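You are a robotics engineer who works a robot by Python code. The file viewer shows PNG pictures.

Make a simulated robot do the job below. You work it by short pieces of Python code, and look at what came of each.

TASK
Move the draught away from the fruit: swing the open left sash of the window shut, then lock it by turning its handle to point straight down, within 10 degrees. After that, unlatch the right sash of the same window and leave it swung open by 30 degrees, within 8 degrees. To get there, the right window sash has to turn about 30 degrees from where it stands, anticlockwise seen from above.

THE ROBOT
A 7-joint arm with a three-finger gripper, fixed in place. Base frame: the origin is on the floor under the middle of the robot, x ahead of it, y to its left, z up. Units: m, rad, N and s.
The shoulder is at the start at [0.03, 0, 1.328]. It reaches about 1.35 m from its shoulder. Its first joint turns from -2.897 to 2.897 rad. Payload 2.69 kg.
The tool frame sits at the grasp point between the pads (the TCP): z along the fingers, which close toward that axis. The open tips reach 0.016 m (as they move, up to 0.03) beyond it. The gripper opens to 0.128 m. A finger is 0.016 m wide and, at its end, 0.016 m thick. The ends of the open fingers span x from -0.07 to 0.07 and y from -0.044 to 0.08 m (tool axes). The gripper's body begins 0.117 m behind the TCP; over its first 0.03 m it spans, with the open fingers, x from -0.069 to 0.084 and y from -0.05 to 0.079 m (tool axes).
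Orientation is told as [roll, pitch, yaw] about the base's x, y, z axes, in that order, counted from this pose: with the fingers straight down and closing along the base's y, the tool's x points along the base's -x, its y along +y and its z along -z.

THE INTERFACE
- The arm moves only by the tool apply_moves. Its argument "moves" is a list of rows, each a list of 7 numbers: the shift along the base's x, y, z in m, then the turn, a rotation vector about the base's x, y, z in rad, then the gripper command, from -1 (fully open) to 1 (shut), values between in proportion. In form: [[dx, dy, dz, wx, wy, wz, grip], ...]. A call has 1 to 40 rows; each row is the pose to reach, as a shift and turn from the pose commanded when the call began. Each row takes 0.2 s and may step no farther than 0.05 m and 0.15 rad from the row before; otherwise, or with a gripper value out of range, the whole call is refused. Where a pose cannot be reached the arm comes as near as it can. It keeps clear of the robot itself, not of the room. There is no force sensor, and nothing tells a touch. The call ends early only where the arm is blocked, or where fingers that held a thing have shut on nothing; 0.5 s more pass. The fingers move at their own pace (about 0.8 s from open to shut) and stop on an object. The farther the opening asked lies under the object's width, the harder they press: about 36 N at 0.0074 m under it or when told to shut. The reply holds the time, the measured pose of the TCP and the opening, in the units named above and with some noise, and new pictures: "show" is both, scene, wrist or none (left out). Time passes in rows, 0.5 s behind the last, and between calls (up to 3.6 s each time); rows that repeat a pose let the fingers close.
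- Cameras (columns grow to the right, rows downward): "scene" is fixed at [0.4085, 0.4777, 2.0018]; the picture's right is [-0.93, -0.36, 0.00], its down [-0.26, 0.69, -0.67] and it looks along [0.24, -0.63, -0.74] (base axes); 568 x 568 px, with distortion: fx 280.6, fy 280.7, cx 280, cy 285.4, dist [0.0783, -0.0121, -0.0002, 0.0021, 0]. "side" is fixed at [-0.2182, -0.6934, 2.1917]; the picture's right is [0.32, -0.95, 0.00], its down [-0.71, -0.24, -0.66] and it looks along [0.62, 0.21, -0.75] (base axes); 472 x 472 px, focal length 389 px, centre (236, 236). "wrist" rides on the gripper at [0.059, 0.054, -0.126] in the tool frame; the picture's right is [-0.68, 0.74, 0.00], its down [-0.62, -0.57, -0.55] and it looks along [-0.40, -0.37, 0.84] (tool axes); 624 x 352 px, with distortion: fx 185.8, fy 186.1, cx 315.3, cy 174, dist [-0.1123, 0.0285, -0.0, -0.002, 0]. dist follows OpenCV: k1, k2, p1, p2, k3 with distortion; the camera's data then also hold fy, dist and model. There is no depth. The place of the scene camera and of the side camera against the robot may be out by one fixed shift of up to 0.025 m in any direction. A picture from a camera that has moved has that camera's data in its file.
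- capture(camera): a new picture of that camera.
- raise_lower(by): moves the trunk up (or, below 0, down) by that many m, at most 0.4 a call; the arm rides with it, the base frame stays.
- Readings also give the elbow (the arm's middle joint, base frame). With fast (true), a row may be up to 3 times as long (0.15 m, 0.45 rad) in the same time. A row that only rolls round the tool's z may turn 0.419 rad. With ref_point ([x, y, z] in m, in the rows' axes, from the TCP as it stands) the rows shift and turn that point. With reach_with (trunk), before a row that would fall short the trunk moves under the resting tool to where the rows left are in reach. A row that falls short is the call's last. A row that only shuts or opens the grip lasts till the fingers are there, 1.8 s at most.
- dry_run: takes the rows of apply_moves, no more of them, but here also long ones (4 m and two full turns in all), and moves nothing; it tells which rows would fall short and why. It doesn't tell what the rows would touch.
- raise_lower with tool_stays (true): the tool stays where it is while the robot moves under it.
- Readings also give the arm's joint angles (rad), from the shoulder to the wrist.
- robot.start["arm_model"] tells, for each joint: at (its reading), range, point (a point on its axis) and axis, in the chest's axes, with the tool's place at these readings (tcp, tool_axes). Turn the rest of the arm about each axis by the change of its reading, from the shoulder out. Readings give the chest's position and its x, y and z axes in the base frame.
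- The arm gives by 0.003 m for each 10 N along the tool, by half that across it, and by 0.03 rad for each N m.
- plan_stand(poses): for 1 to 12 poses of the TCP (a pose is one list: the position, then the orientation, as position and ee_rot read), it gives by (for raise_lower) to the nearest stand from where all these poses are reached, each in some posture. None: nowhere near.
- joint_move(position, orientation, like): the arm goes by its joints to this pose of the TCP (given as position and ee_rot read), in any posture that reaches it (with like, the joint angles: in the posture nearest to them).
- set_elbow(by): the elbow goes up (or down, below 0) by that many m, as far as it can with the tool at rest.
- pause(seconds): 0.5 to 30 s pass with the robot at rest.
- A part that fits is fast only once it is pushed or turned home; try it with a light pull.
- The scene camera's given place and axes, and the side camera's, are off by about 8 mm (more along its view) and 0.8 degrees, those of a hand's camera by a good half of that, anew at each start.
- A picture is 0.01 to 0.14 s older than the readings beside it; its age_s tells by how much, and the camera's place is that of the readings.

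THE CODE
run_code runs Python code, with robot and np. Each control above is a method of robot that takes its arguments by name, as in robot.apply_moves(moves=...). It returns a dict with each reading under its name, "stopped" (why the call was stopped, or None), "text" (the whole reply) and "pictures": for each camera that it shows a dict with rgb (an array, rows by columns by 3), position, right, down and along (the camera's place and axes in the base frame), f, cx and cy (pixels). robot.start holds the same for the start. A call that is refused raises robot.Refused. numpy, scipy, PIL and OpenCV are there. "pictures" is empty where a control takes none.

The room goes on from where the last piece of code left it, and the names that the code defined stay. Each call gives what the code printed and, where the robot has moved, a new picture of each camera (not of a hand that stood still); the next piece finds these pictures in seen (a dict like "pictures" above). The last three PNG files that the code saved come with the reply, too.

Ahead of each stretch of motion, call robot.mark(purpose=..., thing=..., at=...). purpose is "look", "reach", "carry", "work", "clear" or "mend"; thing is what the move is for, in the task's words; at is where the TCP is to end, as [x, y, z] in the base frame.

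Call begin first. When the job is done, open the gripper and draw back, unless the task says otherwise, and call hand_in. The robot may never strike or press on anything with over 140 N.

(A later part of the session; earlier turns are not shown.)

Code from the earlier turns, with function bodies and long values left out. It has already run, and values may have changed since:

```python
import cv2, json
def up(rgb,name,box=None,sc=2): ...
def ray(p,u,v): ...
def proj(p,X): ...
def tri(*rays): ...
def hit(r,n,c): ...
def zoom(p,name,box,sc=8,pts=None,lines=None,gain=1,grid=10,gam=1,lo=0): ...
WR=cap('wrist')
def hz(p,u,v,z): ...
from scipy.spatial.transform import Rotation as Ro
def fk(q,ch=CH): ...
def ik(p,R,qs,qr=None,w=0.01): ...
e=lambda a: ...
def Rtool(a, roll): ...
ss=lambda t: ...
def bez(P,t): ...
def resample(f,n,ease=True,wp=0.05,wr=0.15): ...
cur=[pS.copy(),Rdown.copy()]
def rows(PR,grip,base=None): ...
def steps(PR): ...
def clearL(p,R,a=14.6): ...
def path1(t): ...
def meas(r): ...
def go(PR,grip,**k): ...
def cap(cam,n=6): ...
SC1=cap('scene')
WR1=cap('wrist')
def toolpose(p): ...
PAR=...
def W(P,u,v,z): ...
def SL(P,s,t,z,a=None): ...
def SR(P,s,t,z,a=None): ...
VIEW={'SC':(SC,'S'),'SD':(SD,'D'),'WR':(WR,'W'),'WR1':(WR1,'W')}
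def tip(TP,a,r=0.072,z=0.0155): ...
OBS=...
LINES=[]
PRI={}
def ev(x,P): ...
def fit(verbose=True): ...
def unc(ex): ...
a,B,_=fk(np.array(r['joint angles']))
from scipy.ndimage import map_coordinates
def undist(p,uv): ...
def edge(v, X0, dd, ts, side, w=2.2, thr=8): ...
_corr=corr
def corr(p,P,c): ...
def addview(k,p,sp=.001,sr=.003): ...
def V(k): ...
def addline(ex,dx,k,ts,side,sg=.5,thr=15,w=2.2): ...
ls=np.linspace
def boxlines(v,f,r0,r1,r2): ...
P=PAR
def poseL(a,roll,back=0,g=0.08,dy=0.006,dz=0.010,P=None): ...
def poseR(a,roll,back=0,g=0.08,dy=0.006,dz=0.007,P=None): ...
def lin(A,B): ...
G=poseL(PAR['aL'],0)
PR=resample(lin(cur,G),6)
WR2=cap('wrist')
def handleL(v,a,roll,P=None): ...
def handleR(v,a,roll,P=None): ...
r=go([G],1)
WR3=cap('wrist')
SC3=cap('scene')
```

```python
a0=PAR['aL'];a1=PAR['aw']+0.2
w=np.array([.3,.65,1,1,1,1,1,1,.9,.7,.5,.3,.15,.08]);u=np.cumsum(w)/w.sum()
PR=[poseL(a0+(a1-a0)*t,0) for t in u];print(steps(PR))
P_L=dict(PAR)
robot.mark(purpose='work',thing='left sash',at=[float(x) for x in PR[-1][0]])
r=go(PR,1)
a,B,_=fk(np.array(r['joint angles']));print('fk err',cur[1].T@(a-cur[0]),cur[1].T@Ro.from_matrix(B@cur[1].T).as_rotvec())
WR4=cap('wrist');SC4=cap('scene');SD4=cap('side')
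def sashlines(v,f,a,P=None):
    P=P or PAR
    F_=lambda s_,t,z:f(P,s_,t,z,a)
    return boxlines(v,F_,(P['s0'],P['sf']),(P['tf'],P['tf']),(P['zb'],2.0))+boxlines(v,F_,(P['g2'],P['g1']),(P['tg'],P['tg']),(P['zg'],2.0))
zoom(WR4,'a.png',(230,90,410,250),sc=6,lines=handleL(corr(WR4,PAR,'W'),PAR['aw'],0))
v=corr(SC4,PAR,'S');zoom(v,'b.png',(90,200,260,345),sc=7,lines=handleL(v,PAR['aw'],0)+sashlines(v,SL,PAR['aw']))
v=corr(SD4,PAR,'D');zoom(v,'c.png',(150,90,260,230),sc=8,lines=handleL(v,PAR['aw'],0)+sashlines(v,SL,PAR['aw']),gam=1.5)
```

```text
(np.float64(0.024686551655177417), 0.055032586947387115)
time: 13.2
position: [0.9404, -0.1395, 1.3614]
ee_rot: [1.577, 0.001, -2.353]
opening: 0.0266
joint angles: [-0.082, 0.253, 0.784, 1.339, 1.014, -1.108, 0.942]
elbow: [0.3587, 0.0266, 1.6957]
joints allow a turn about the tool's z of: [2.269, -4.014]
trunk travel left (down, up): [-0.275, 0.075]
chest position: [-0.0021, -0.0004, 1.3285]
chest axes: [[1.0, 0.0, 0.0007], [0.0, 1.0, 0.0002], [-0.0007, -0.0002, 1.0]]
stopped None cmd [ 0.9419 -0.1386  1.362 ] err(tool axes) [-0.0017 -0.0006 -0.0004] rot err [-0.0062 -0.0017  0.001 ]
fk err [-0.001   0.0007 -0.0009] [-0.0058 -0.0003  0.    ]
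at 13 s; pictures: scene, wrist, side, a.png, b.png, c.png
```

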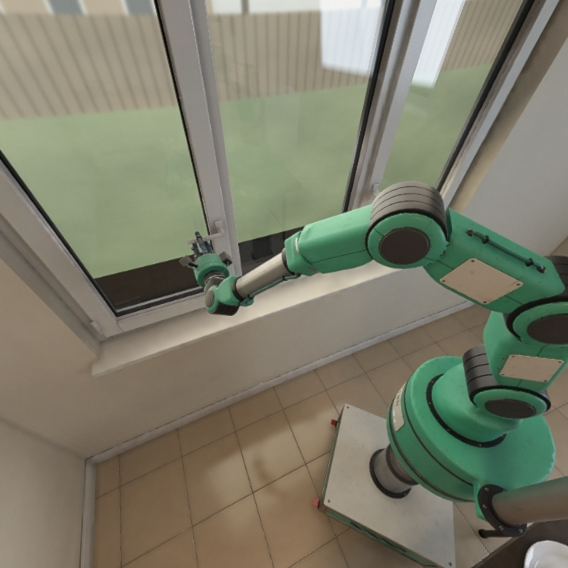

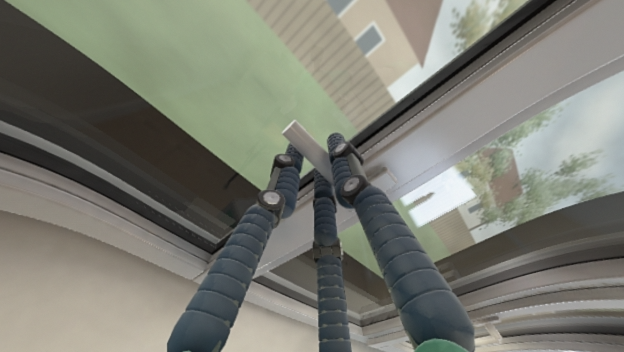

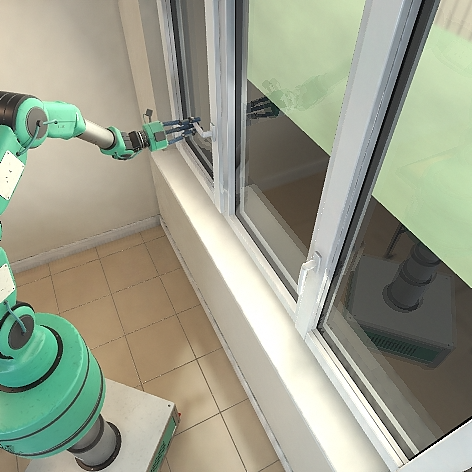

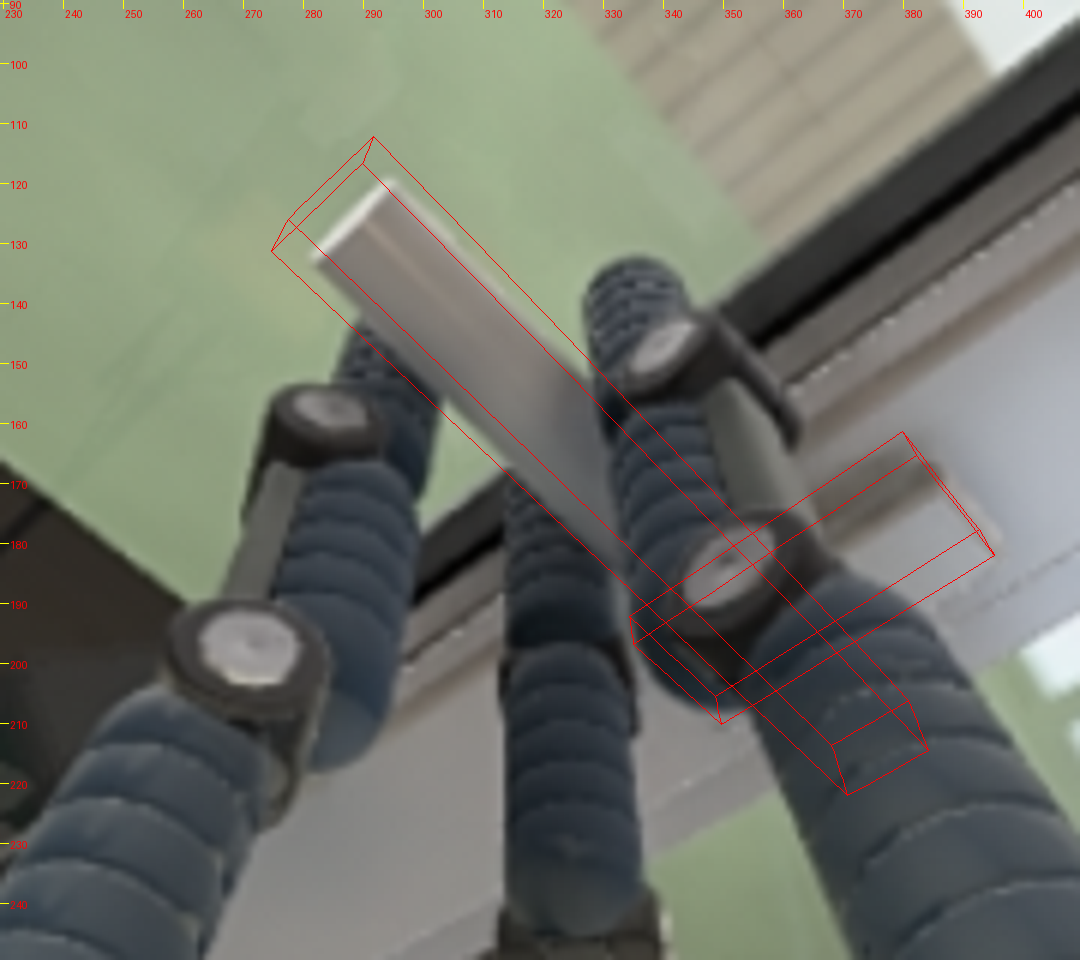

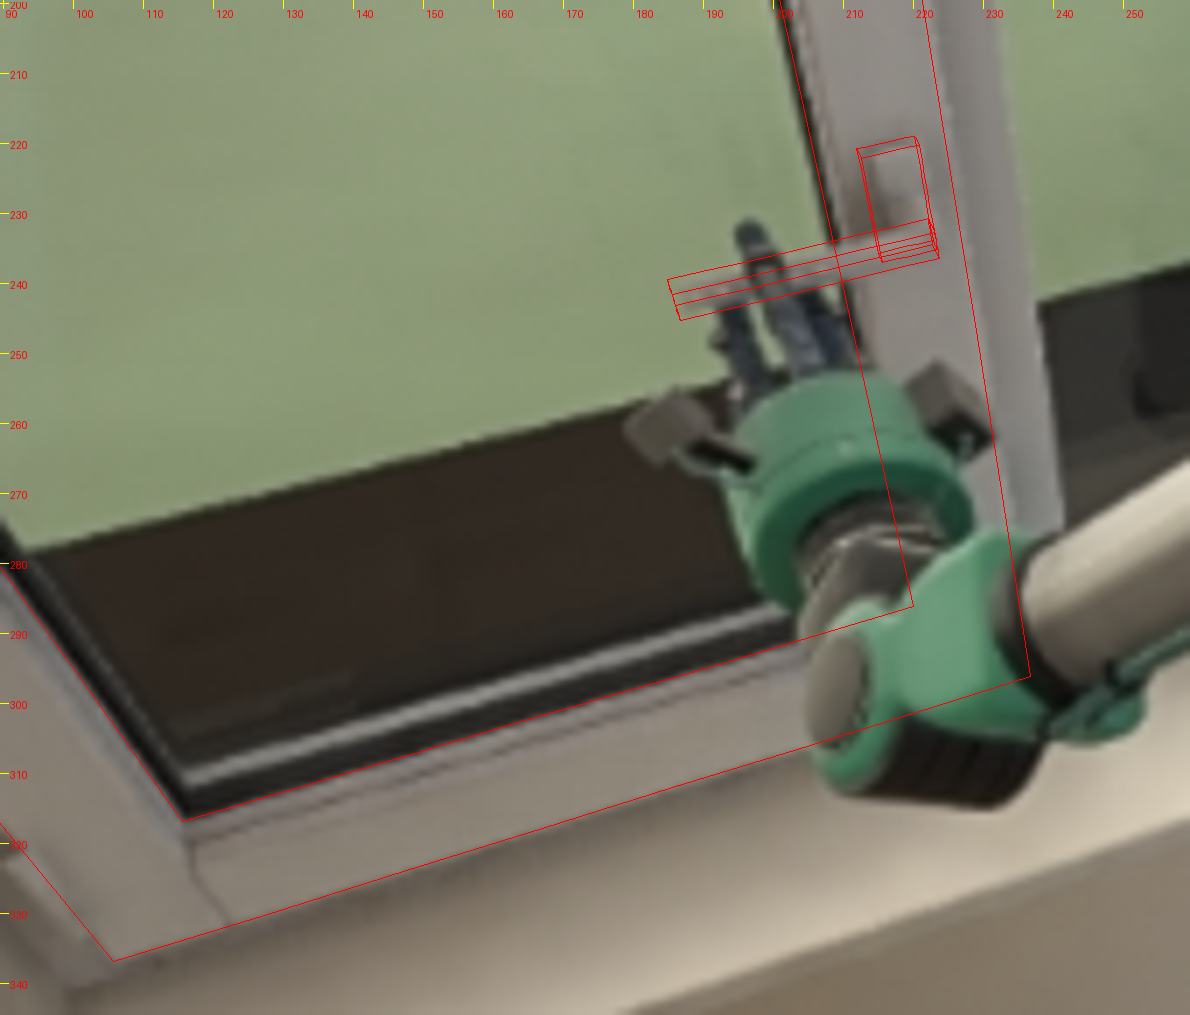

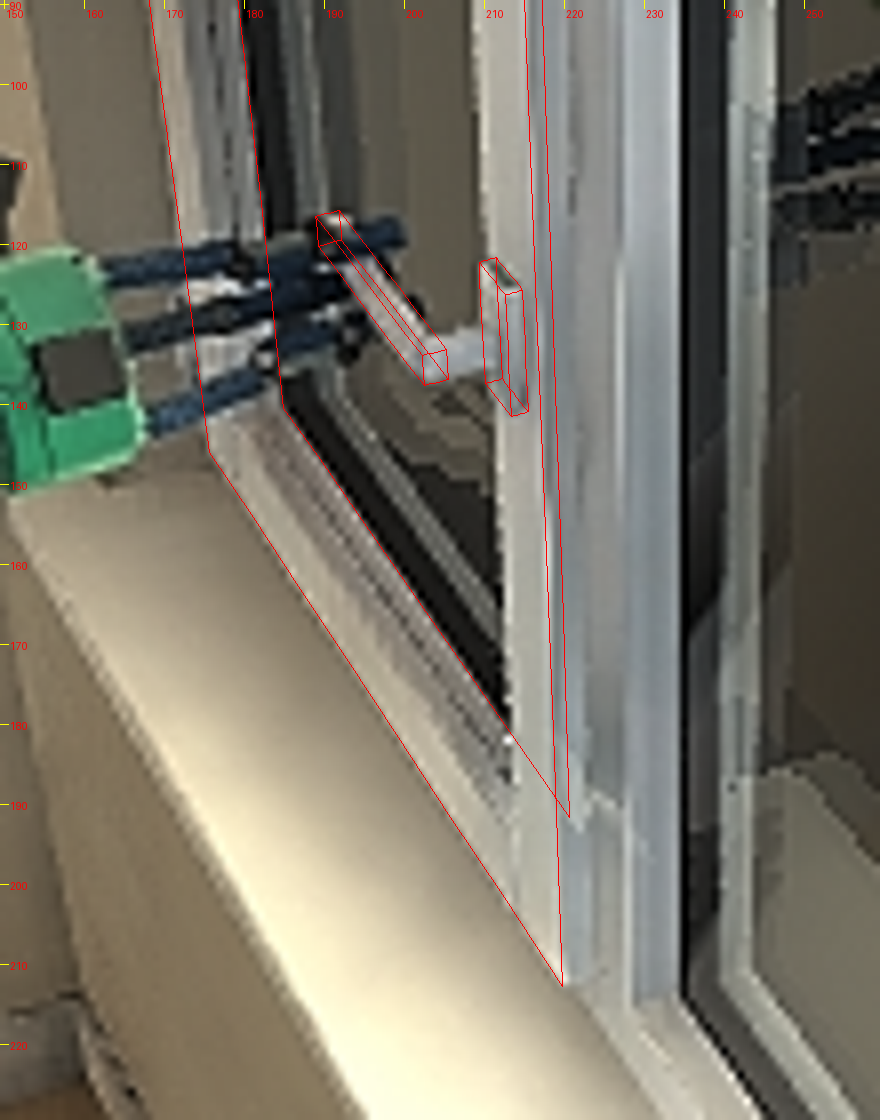

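```python
VIEW['SC4']=(SC4,'S');VIEW['SD4']=(SD4,'D');addview('WR4',WR4);addview('WR3',WR3)
PAR['aL2']=PAR['aw']
addline("SL(P,g2,tg,zg,aL2)","-e(aL2)",'SC4',ls(.02,.33,8),"-Zv")
addline("SL(P,g2,tg,zg,aL2)","Zv",'SC4',ls(.03,.55,8),"e(aL2)")
addline("SL(P,g2,tg,zg,aL2)","-e(aL2)",'SD4',ls(.03,.33,8),"-Zv")
addline("SL(P,g2,tg,zg,aL2)","Zv",'SD4',ls(.16,.6,8),"e(aL2)")
addline("SL(P,g1,tg,zg,aL2)","Zv",'SC4',ls(.36,.95,8),"-e(aL2)")
OBS+= [("SL(P,sh-L,tl,zh)",dict(WR2=(287.7,126),WR3=(287.7,126)),.8),("SL(P,sh-L,tl,zh,aL2)",dict(WR4=(287.8,126)),.8)]
F=fit(False)
for k,a in (('WR3','aL'),('WR4','aL2')):
    addline(f"SL(P,g2,tg,zg,{a})",f"-e({a})",k,[.16,.2,.25,.3,.35,.4],"-Zv")
    addline(f"SL(P,g1,tg,zg,{a})","Zv",k,[.42,.45,.48,.51,.54,.57],f"-e({a})")
F=fit(False)
keys,x,C=F
print({k:round(PAR[k],4) for k in ('aw','aL','aL2','sh','tl','tf','zh','L','U')});unc("np.array([aL2-aw])")
for ex in ["SL(P,0,0,0)","SR(P,0,0,0)","SL(P,sh,tl,zh)","SL(P,sh,tl,zh,aL2)","SR(P,sh,tl,zh)"]: unc(ex)
zoom(WR4,'a.png',(0,0,624,352),sc=2,grid=20,gain=1.3)
zoom(SD4,'b.png',(190,130,260,230),sc=10,gam=1.5)
print(np.abs(WR4['rgb']-WR3['rgb']).mean())
```

```text
{'aw': np.float64(44.964), 'aL': np.float64(15.0087), 'aL2': np.float64(44.904), 'sh': np.float64(0.5274), 'tl': np.float64(0.0405), 'tf': np.float64(-0.0019), 'zh': np.float64(1.3688), 'L': np.float64(0.1208), 'U': np.float64(0.8646)}
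np.array([aL2-aw]) [-0.06] [0.1544]
SL(P,0,0,0) [1.2911 0.1416 0.    ] [0.002  0.0017 0.    ]
SR(P,0,0,0) [ 0.0676 -1.0803  0.    ] [0.0029 0.003  0.    ]
SL(P,sh,tl,zh) [0.7712 0.0442 1.3688] [0.001 0.002 0.001]
SL(P,sh,tl,zh,aL2) [ 0.8889 -0.2019  1.3688] [0.0014 0.0019 0.001 ]
SR(P,sh,tl,zh) [ 0.4121 -0.6789  1.3688] [0.0022 0.0021 0.001 ]
35.92469567469567
at 13 s; pictures: a.png, b.png
```

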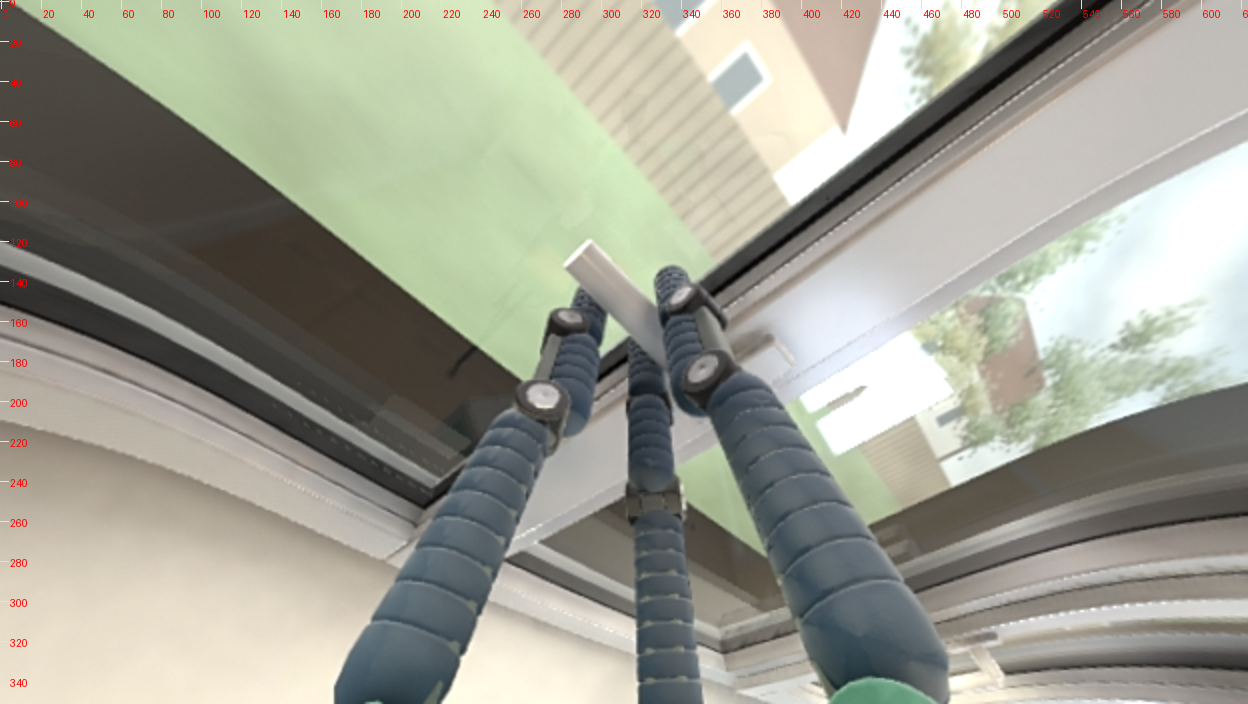

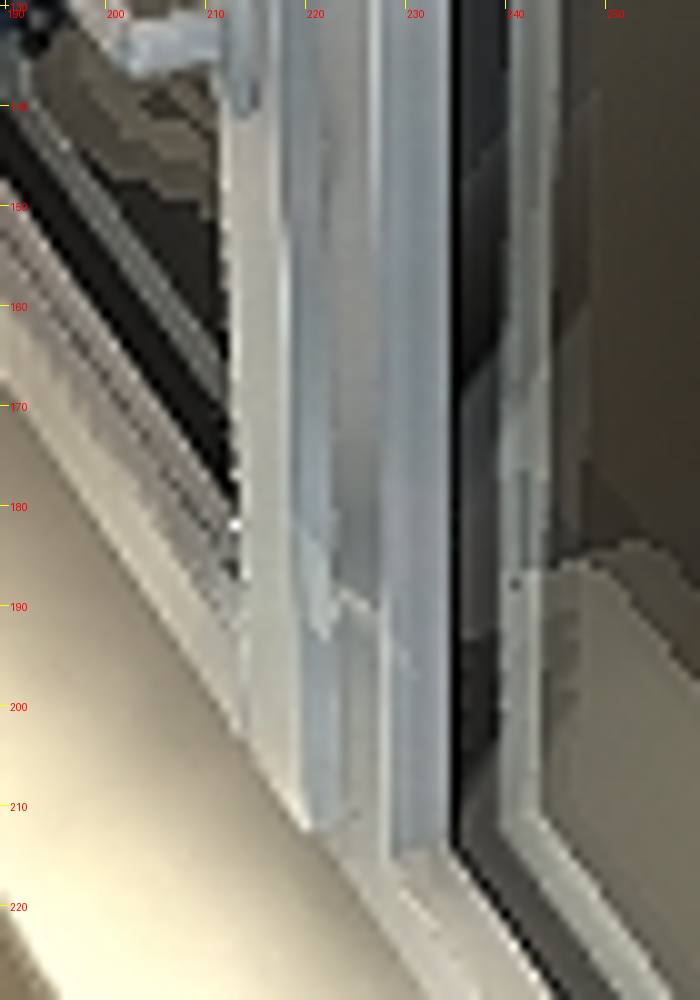

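```python
aw=PAR['aw']
f0=lambda ro:poseL(aw,ro,back=-0.003,g=0.0805,dy=0.0063)
off=cur[0]-f0(0)[0];offR=Ro.from_matrix(cur[1]@f0(0)[1].T).as_rotvec();print(cur[1].T@off,offR)
w=np.array([.35,.7,1,1,1,1,1,1,1,1,1,.9,.7,.45,.2]);u=np.cumsum(w)/w.sum()
PR=[]
for t in u:
    p,R=f0(91*t);k=1-ss(t/0.2);PR.append((p+off*k,Ro.from_rotvec(offR*k).as_matrix()@R))
print(steps(PR))
robot.mark(purpose='work',thing='handle of the left sash',at=[float(x) for x in PR[-1][0]])
r=go(PR,1)
WR5=cap('wrist');SC5=cap('scene');SD5=cap('side')
zoom(WR5,'a.png',(230,90,410,250),sc=6,lines=handleL(corr(WR5,PAR,'W'),aw,90),gain=1.3)
v=corr(SC5,PAR,'S');zoom(v,'b.png',(180,200,270,300),sc=9,lines=handleL(v,aw,90))
v=corr(SD5,PAR,'D');zoom(v,'c.png',(160,105,240,195),sc=10,lines=handleL(v,aw,90),gam=1.5)
```

```text
[ 0.0018 -0.0005 -0.001 ] [0.     0.     0.0055]
(np.float64(0.010491243707545207), 0.12915929878715823)
time: 16.7
position: [0.8803, -0.1993, 1.2874]
ee_rot: [1.426, -1.566, -2.199]
opening: 0.0271
joint angles: [0.005, 0.311, 0.712, 1.562, 0.852, -1.18, -0.403]
elbow: [0.3732, 0.0, 1.696]
joints allow a turn about the tool's z of: [3.665, -2.618]
trunk travel left (down, up): [-0.275, 0.075]
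chest position: [-0.0003, 0.0013, 1.3288]
chest axes: [[1.0, 0.0, -0.0003], [0.0, 1.0, -0.0005], [0.0003, 0.0005, 1.0]]
stopped None cmd [ 0.8789 -0.2028  1.2884] err(tool axes) [ 0.0009  0.0035 -0.0015] rot err [-0.013   0.0006  0.0222]
at 17 s; pictures: scene, wrist, side, a.png, b.png, c.png
```

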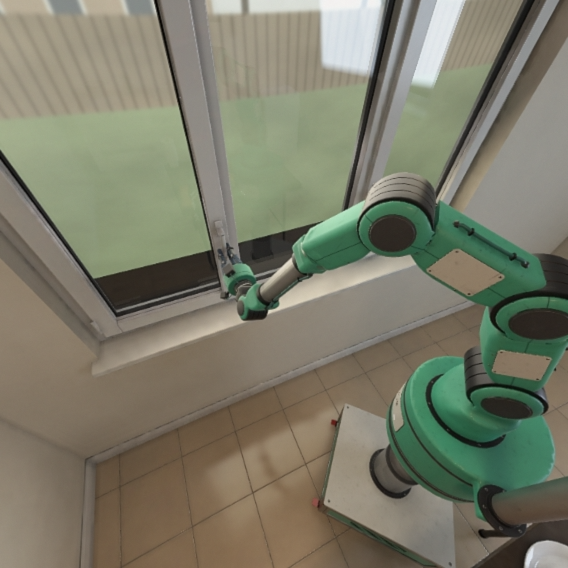

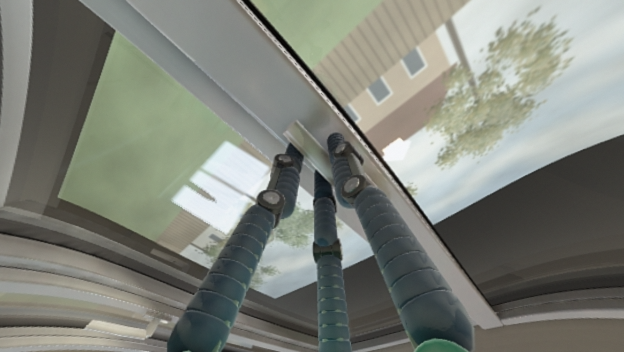

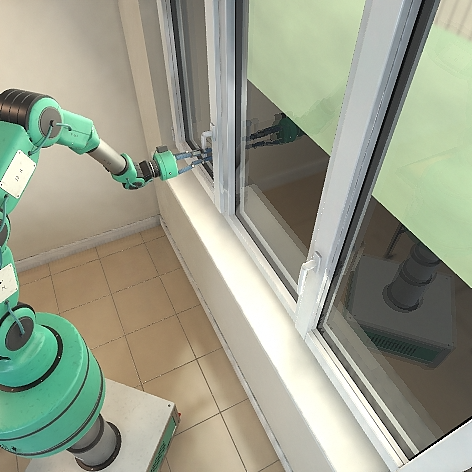

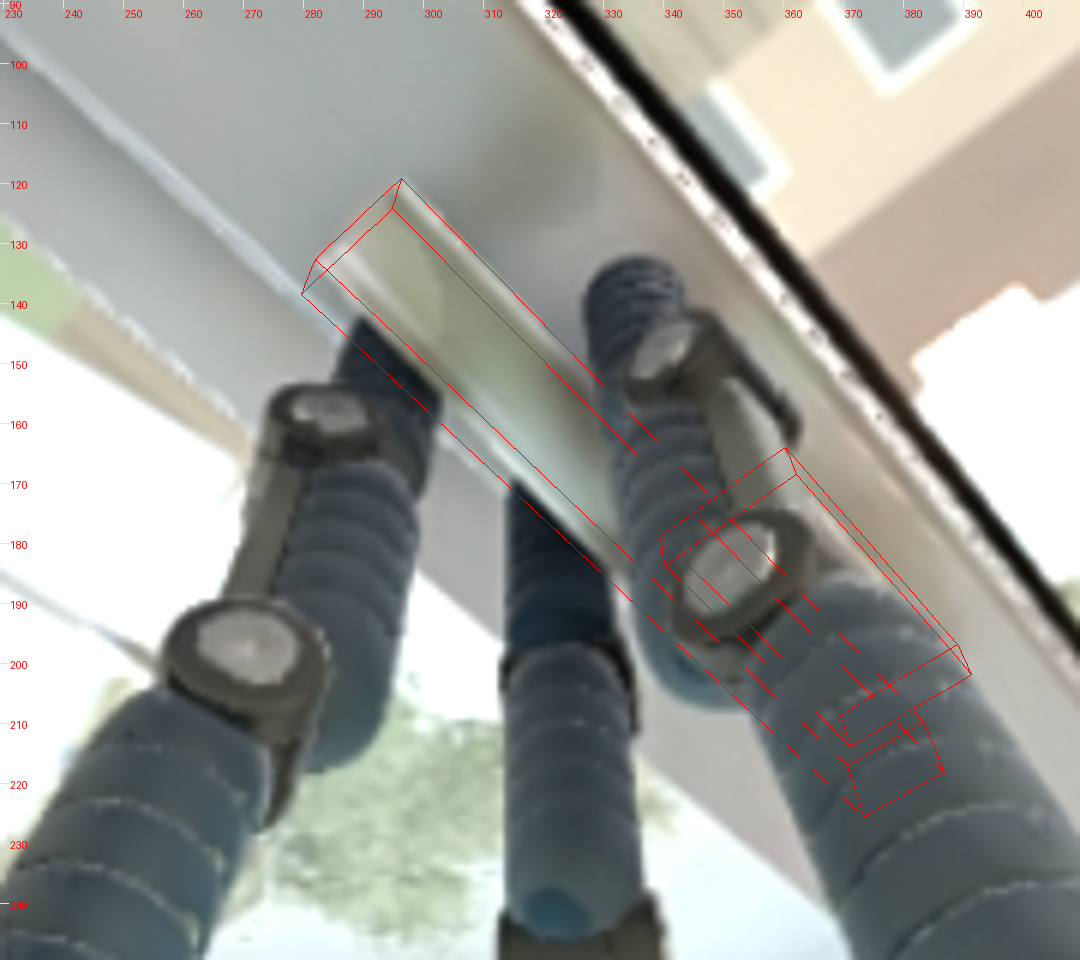

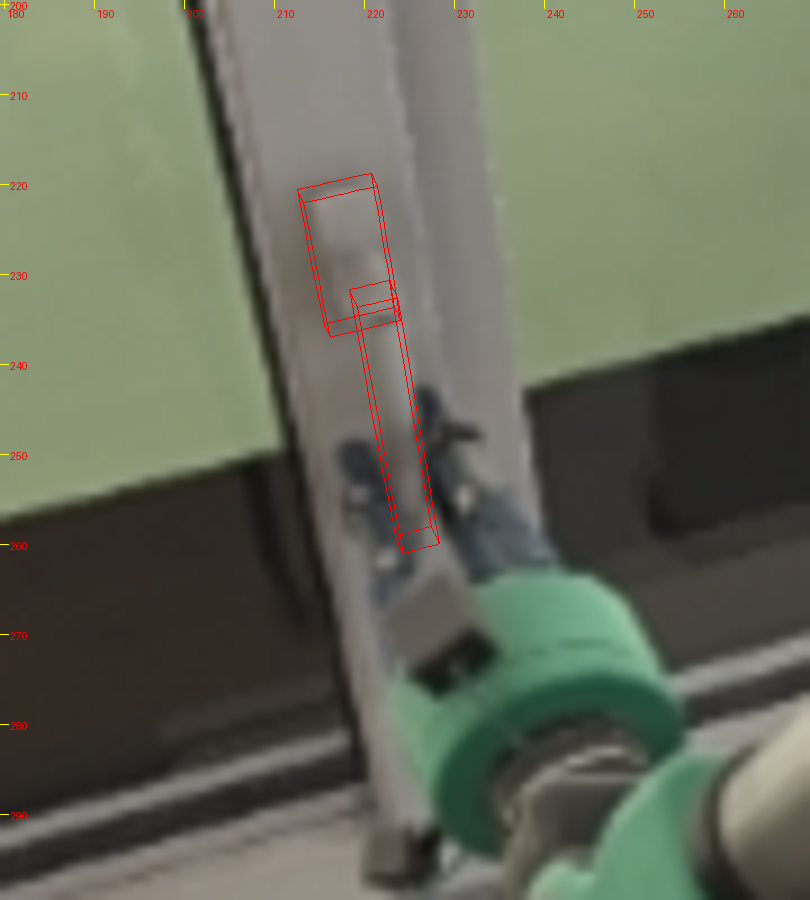

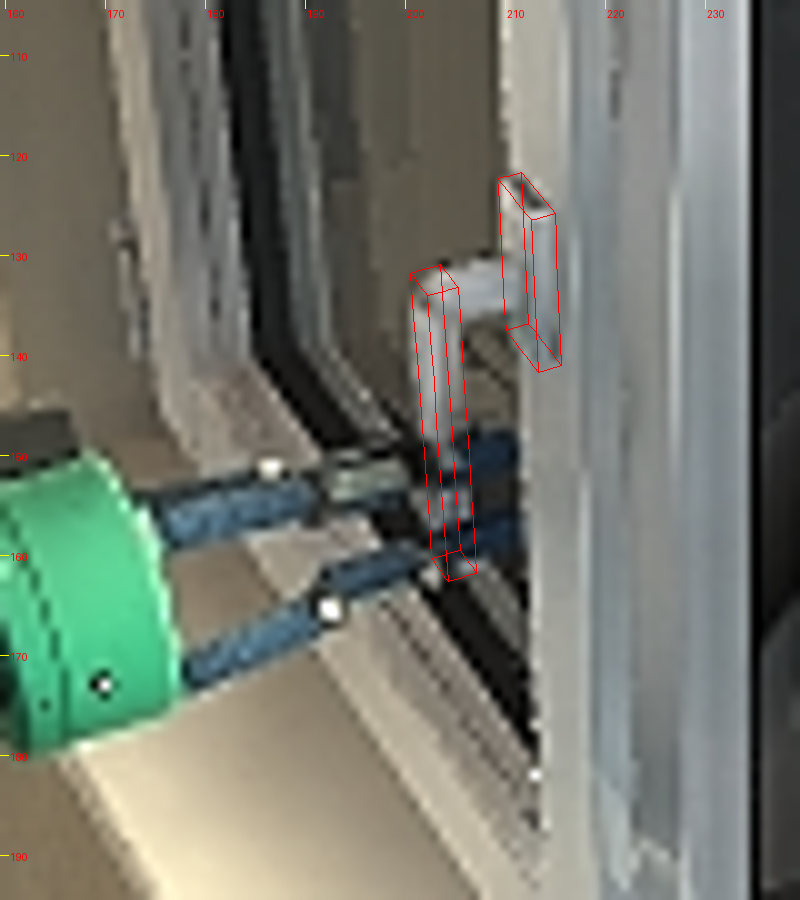

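```python
nrm=e(aw+90)
A=(cur[0].copy(),cur[1].copy());B=poseL(aw,90,back=0.06)
PRa=[A]+resample(lin(A,B),4)
robot.mark(purpose='clear',thing='handle of the left sash',at=[float(x) for x in B[0]])
r=go(PRa,-0.2)
if r['stopped'] is None and r['opening']>0.06:
    E=poseR(aw,90,back=0.06)
    f=lambda t:(bez([B[0],B[0]+0.035*nrm-0.06*e(aw),E[0]+0.045*nrm+0.03*e(aw),E[0]],t),E[1])
    PRb=resample(f,19);print(steps(PRb))
    t=robot.dry_run(moves=rows(PRb+[poseR(aw,90),poseR(aw,135),poseR(aw,180),poseR(aw+15,180),poseR(aw+30,180),poseR(aw+30,180,.12)],-0.2))['text'];print(t)
    if t=='every row is in reach':
        robot.mark(purpose='reach',thing='handle of the right sash',at=[float(x) for x in poseR(aw,90)[0]])
        r=go(PRb,-0.2)
WR6=cap('wrist');SC6=cap('scene');SD6=cap('side')
v=corr(WR6,PAR,'W');zoom(WR6,'a.png',(250,80,410,230),sc=7,lines=handleR(v,aw,90)+sashlines(v,SR,aw),gain=1.3)
v=corr(SC6,PAR,'S');zoom(v,'b.png',(180,200,270,310),sc=9,lines=handleL(v,aw,90)+sashlines(v,SL,aw))
v=corr(SD6,PAR,'D');zoom(v,'c.png',(230,230,340,340),sc=9,lines=handleR(v,aw,90),gam=1.5)
```

```text
time: 19.0
position: [0.836, -0.1555, 1.2882]
ee_rot: [-0.844, -1.568, 0.058]
opening: 0.0771
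joint angles: [-0.07, 0.246, 0.738, 1.646, 0.923, -1.243, -0.403]
elbow: [0.353, 0.0225, 1.7126]
joints allow a turn about the tool's z of: [3.491, -2.618]
trunk travel left (down, up): [-0.275, 0.075]
chest position: [0.001, 0.0, 1.3276]
chest axes: [[1.0, 0.0, -0.0002], [0.0, 1.0, 0.0002], [0.0002, -0.0002, 1.0]]
stopped None cmd [ 0.8356 -0.1571  1.2888] err(tool axes) [ 0.0006  0.0014 -0.0008] rot err [-0.      0.0019 -0.0021]
(np.float64(0.04257575701193785), 2.8319616507760823e-17)
every row is in reach
time: 23.2
position: [0.3601, -0.636, 1.2888]
ee_rot: [-1.28, -1.567, 0.495]
opening: 0.0767
joint angles: [1.278, -0.009, 0.871, 1.918, -0.52, -1.253, 0.173]
elbow: [0.098, -0.2273, 1.7498]
joints allow a turn about the tool's z of: [2.793, -3.316]
trunk travel left (down, up): [-0.275, 0.075]
chest position: [0.0006, 0.0002, 1.3276]
chest axes: [[1.0, 0.0, 0.0001], [0.0, 1.0, 0.0], [-0.0001, 0.0, 1.0]]
stopped None cmd [ 0.3605 -0.6358  1.2888] err(tool axes) [-0.     -0.0004 -0.0001] rot err [-0.001   0.0011 -0.0036]
at 23 s; pictures: scene, wrist, side, a.png, b.png, c.png
```

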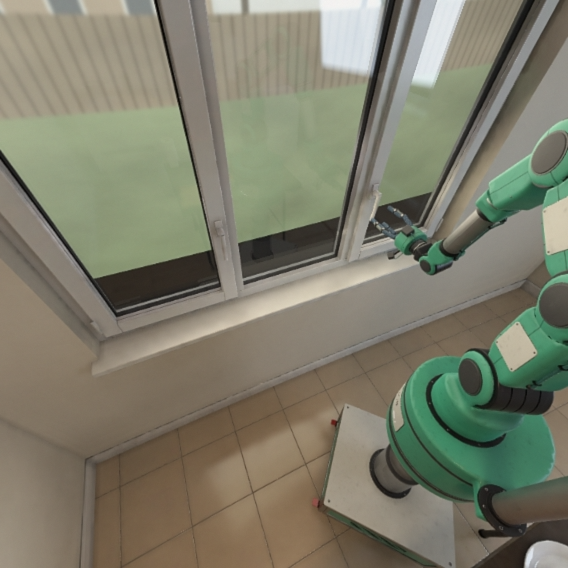

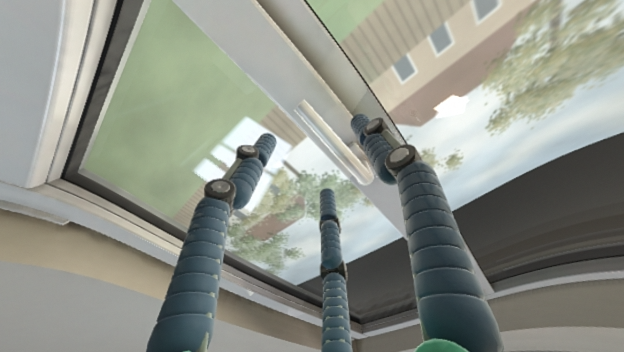

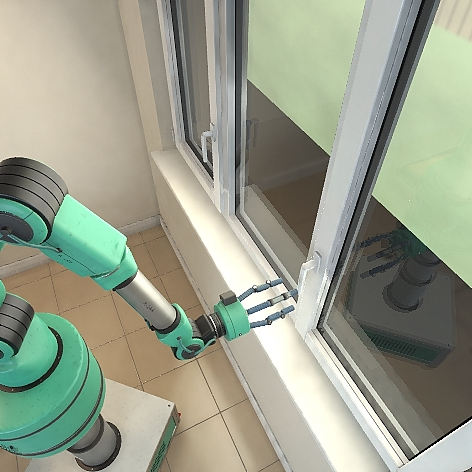

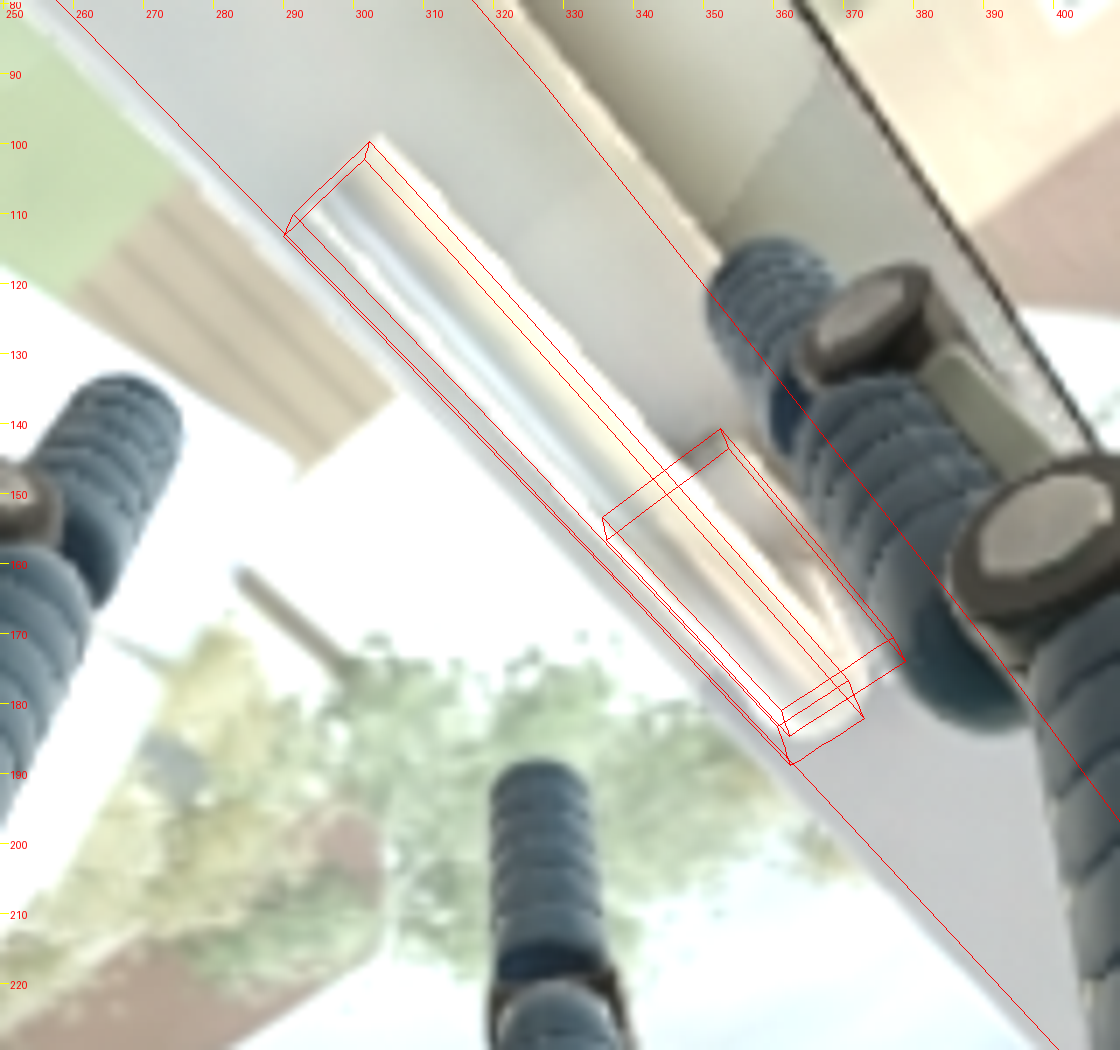

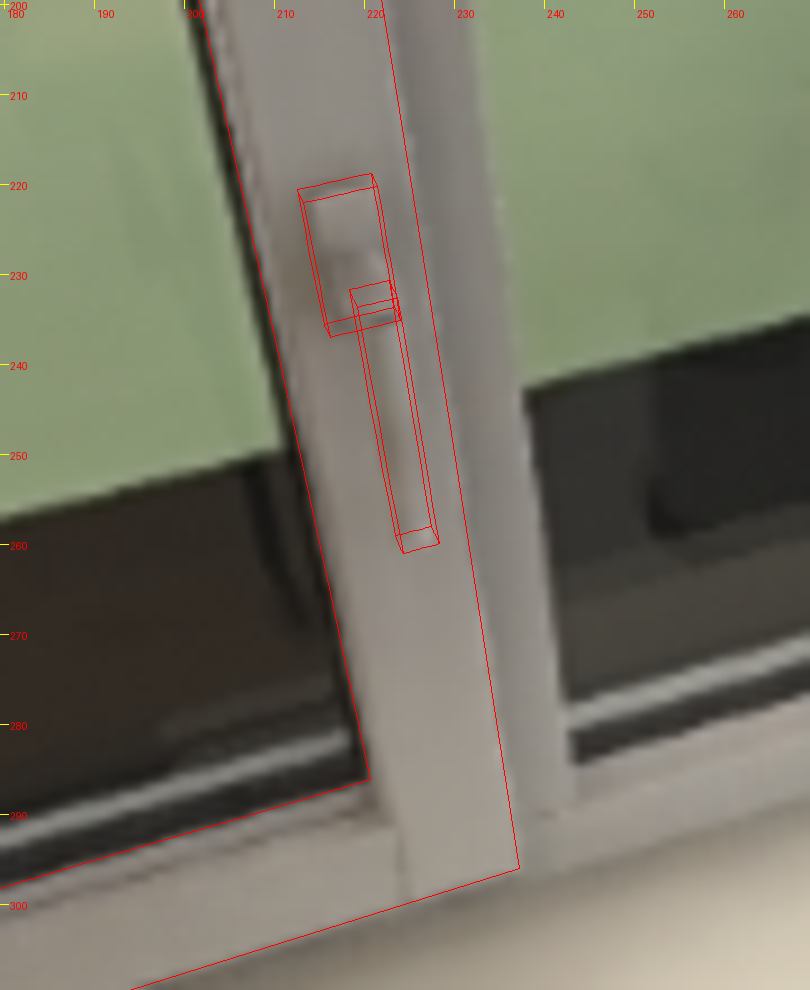

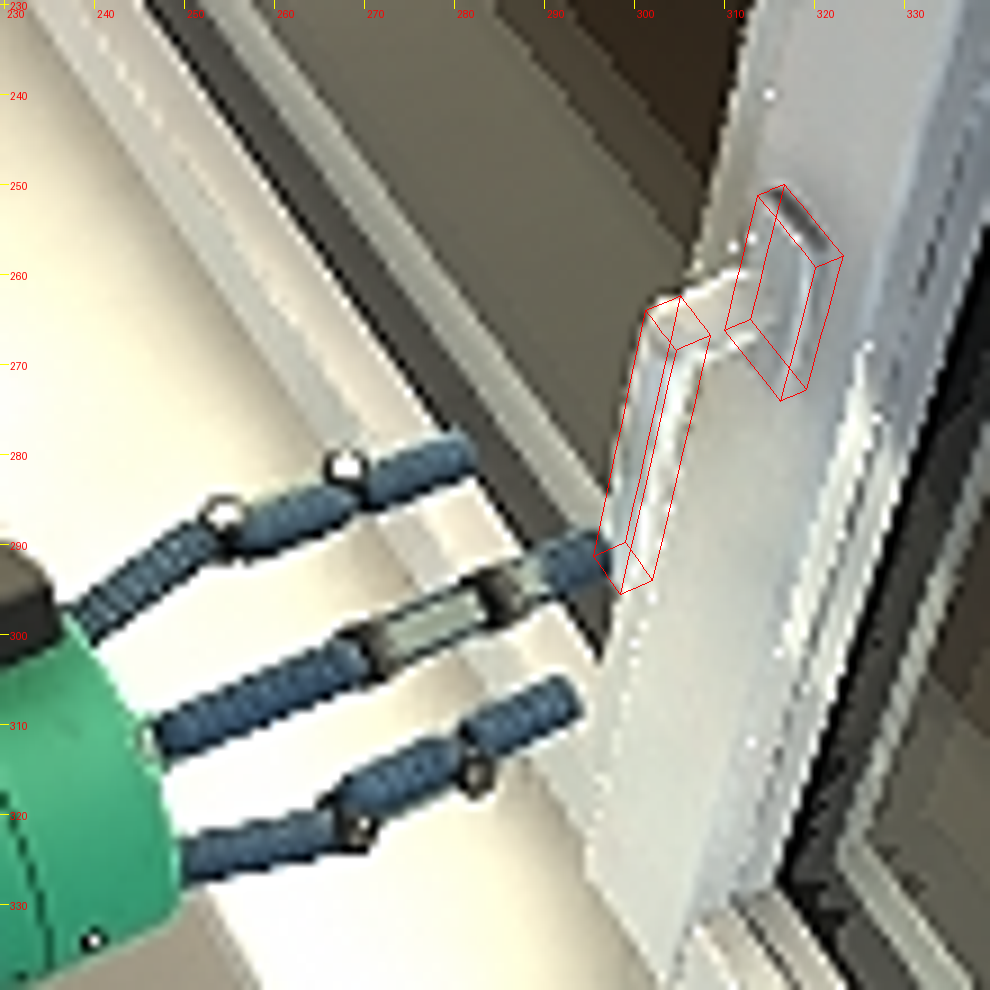

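```python
VIEW['SC6']=(SC6,'S');VIEW['SD6']=(SD6,'D');addview('WR6',WR6)
TP6=(cur[0].copy(),cur[1].copy());PAR['ft']=0.027;PRI['ft']=(0.027,0.0015)
OBS+=[("SR(P,sh,tl,zh-L)",dict(WR6=(297.8,104)),.6),("SR(P,sh,th,zh)",dict(WR6=(365,178)),1.5),
("tip(TP6,90,.0464,ft)",dict(SD6=(281.7,279.7)),.6),("tip(TP6,210,.0464,ft)",dict(SD6=(297.2,290.5)),.7),("tip(TP6,330,.0464,ft)",dict(SD6=(293.3,306.5)),.6)]
addline("SR(P,g2,tg,zg)","e(aw)",'WR6',ls(.02,.25,6),"-Zv",w=3.5)
addline("SR(P,g2,tg,zg)","Zv",'WR6',[.03,.07,.11,.15,.19,.23],"-e(aw)",w=3.5)
F=fit(False)
print({k:round(float(PAR[k]),4) for k in ('aw','aL','aL2','sh','tl','tf','zh','L','U','ft')})
for ex in ["SL(P,0,0,0)","SR(P,0,0,0)","SL(P,sh,tl,zh,aL2)","SR(P,sh,tl,zh)"]: unc(ex)
aw=PAR['aw'];v=V('WR6')
zoom(WR6,'a.png',(250,80,410,230),sc=7,lines=handleR(v,aw,90)+sashlines(v,SR,aw),gam=1.5)
zoom(WR6,'b.png',(0,130,300,352),sc=4,lines=sashlines(v,SR,aw)+[proj(v,[SR(PAR,0,0,z) for z in ls(.97,2.2,30)])],grid=20)
zoom(WR6,'c.png',(0,160,130,260),sc=9,pts=proj(v,[SR(PAR,0,0,PAR['hz1']),SR(PAR,0,0,PAR['hz2'])]))
```

```text
{'aw': 44.9836, 'aL': 15.0365, 'aL2': 44.9538, 'sh': 0.5268, 'tl': 0.0405, 'tf': -0.0013, 'zh': 1.3688, 'L': 0.1208, 'U': 0.8626, 'ft': 0.028}
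SL(P,0,0,0) [1.2902 0.1417 0.    ] [0.0017 0.0016 0.    ]
SR(P,0,0,0) [ 0.0699 -1.0779  0.    ] [0.002  0.0017 0.    ]
SL(P,sh,tl,zh,aL2) [ 0.8888 -0.2018  1.3688] [0.0015 0.0015 0.0008]
SR(P,sh,tl,zh) [ 0.4139 -0.6768  1.3688] [0.0014 0.0016 0.0008]
at 23 s; pictures: a.png, b.png, c.png
```

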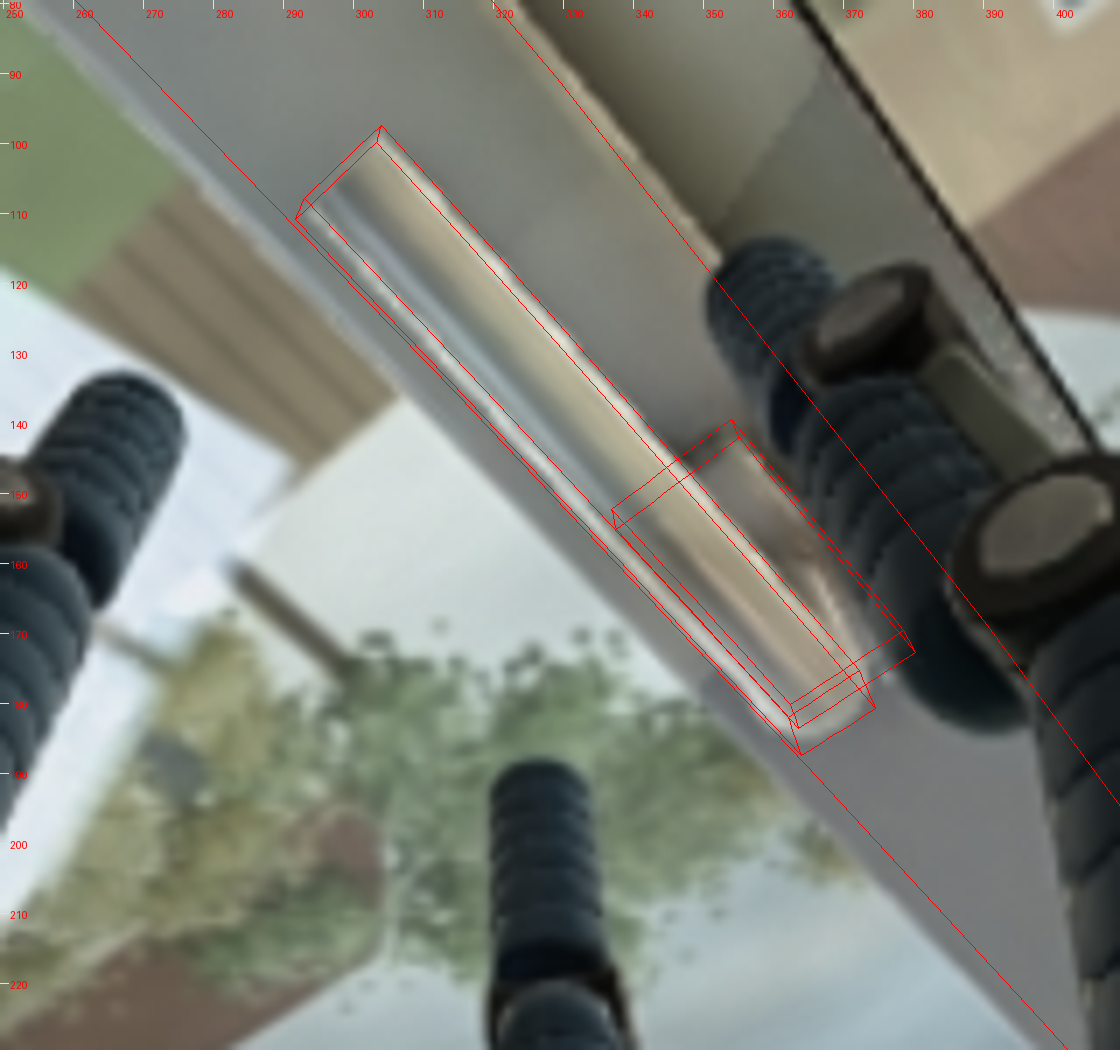

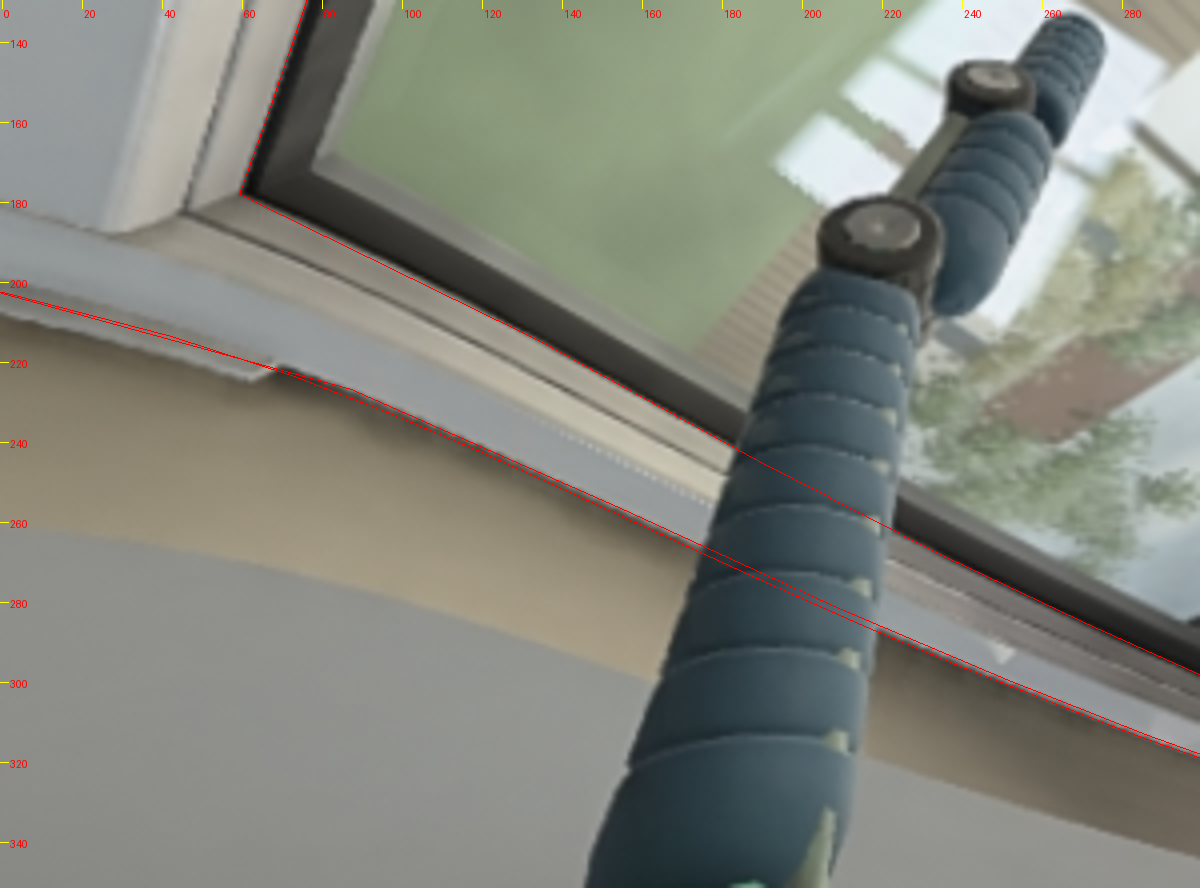

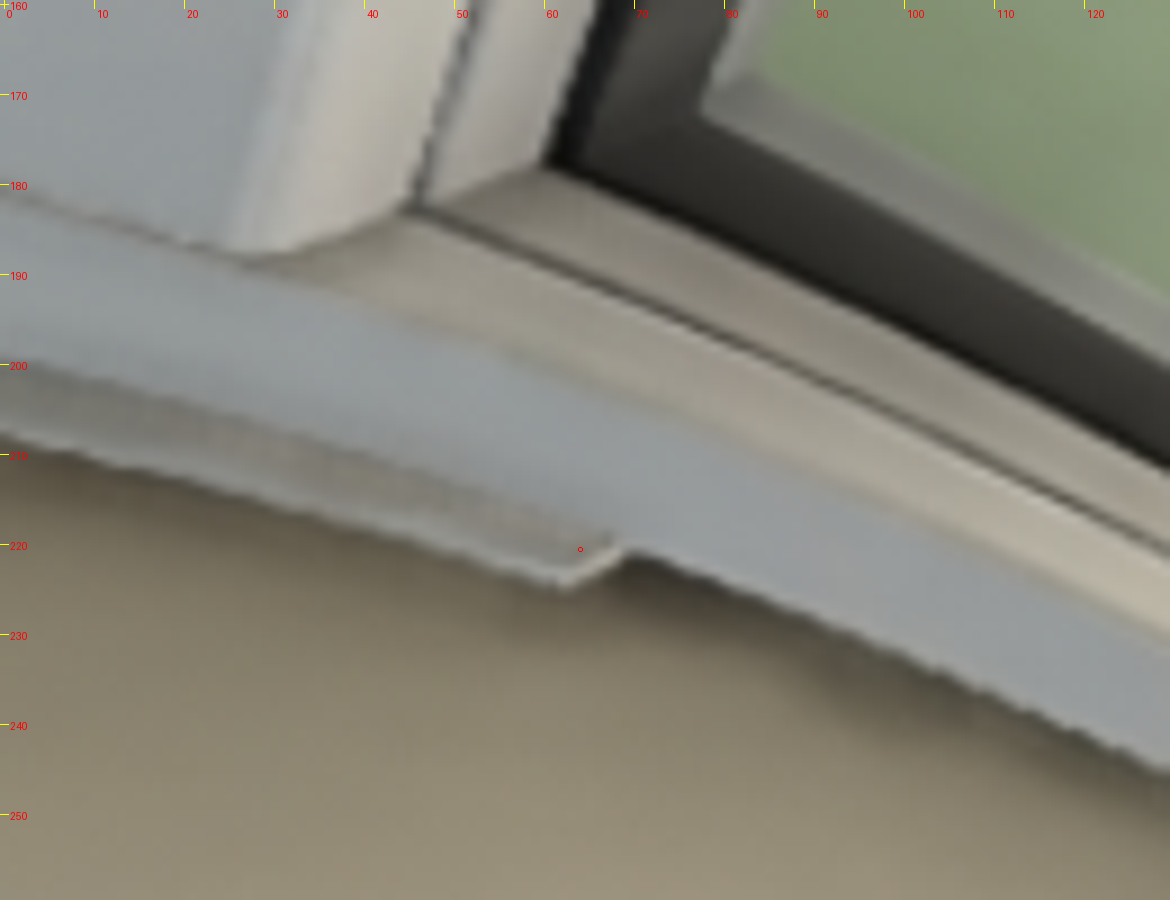

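```python
P_R=dict(PAR)
fR=lambda a,ro,back=0:poseR(a,ro,back=back,dy=0.0065,dz=0.008,P=P_R)
G=fR(aw,90)
robot.mark(purpose='reach',thing='handle of the right sash',at=[float(x) for x in G[0]])
r=go(resample(lin(cur,G),4)+[G],[-0.2,-0.2,-0.2,-0.2,1])
WR7=cap('wrist');SD7=cap('side')
v=corr(WR7,PAR,'W');zoom(WR7,'a.png',(230,90,410,250),sc=6,lines=handleR(v,aw,90))
v=corr(SD7,PAR,'D');zoom(v,'c.png',(230,230,340,340),sc=9,gam=1.5)
```

```text
time: 25.3
position: [0.4052, -0.6759, 1.2851]
ee_rot: [-0.762, -1.566, -0.023]
opening: 0.0268
joint angles: [1.215, 0.068, 0.846, 1.813, -0.464, -1.196, 0.178]
elbow: [0.1215, -0.249, 1.7345]
joints allow a turn about the tool's z of: [2.793, -3.142]
trunk travel left (down, up): [-0.275, 0.075]
chest position: [0.0008, 0.0001, 1.3276]
chest axes: [[1.0, 0.0, -0.0001], [0.0, 1.0, 0.0001], [0.0001, -0.0001, 1.0]]
stopped None cmd [ 0.4036 -0.6758  1.2888] err(tool axes) [0.0037 0.001  0.0012] rot err [-0.0007  0.0035 -0.0033]
at 25 s; pictures: scene, wrist, side, a.png, c.png
```

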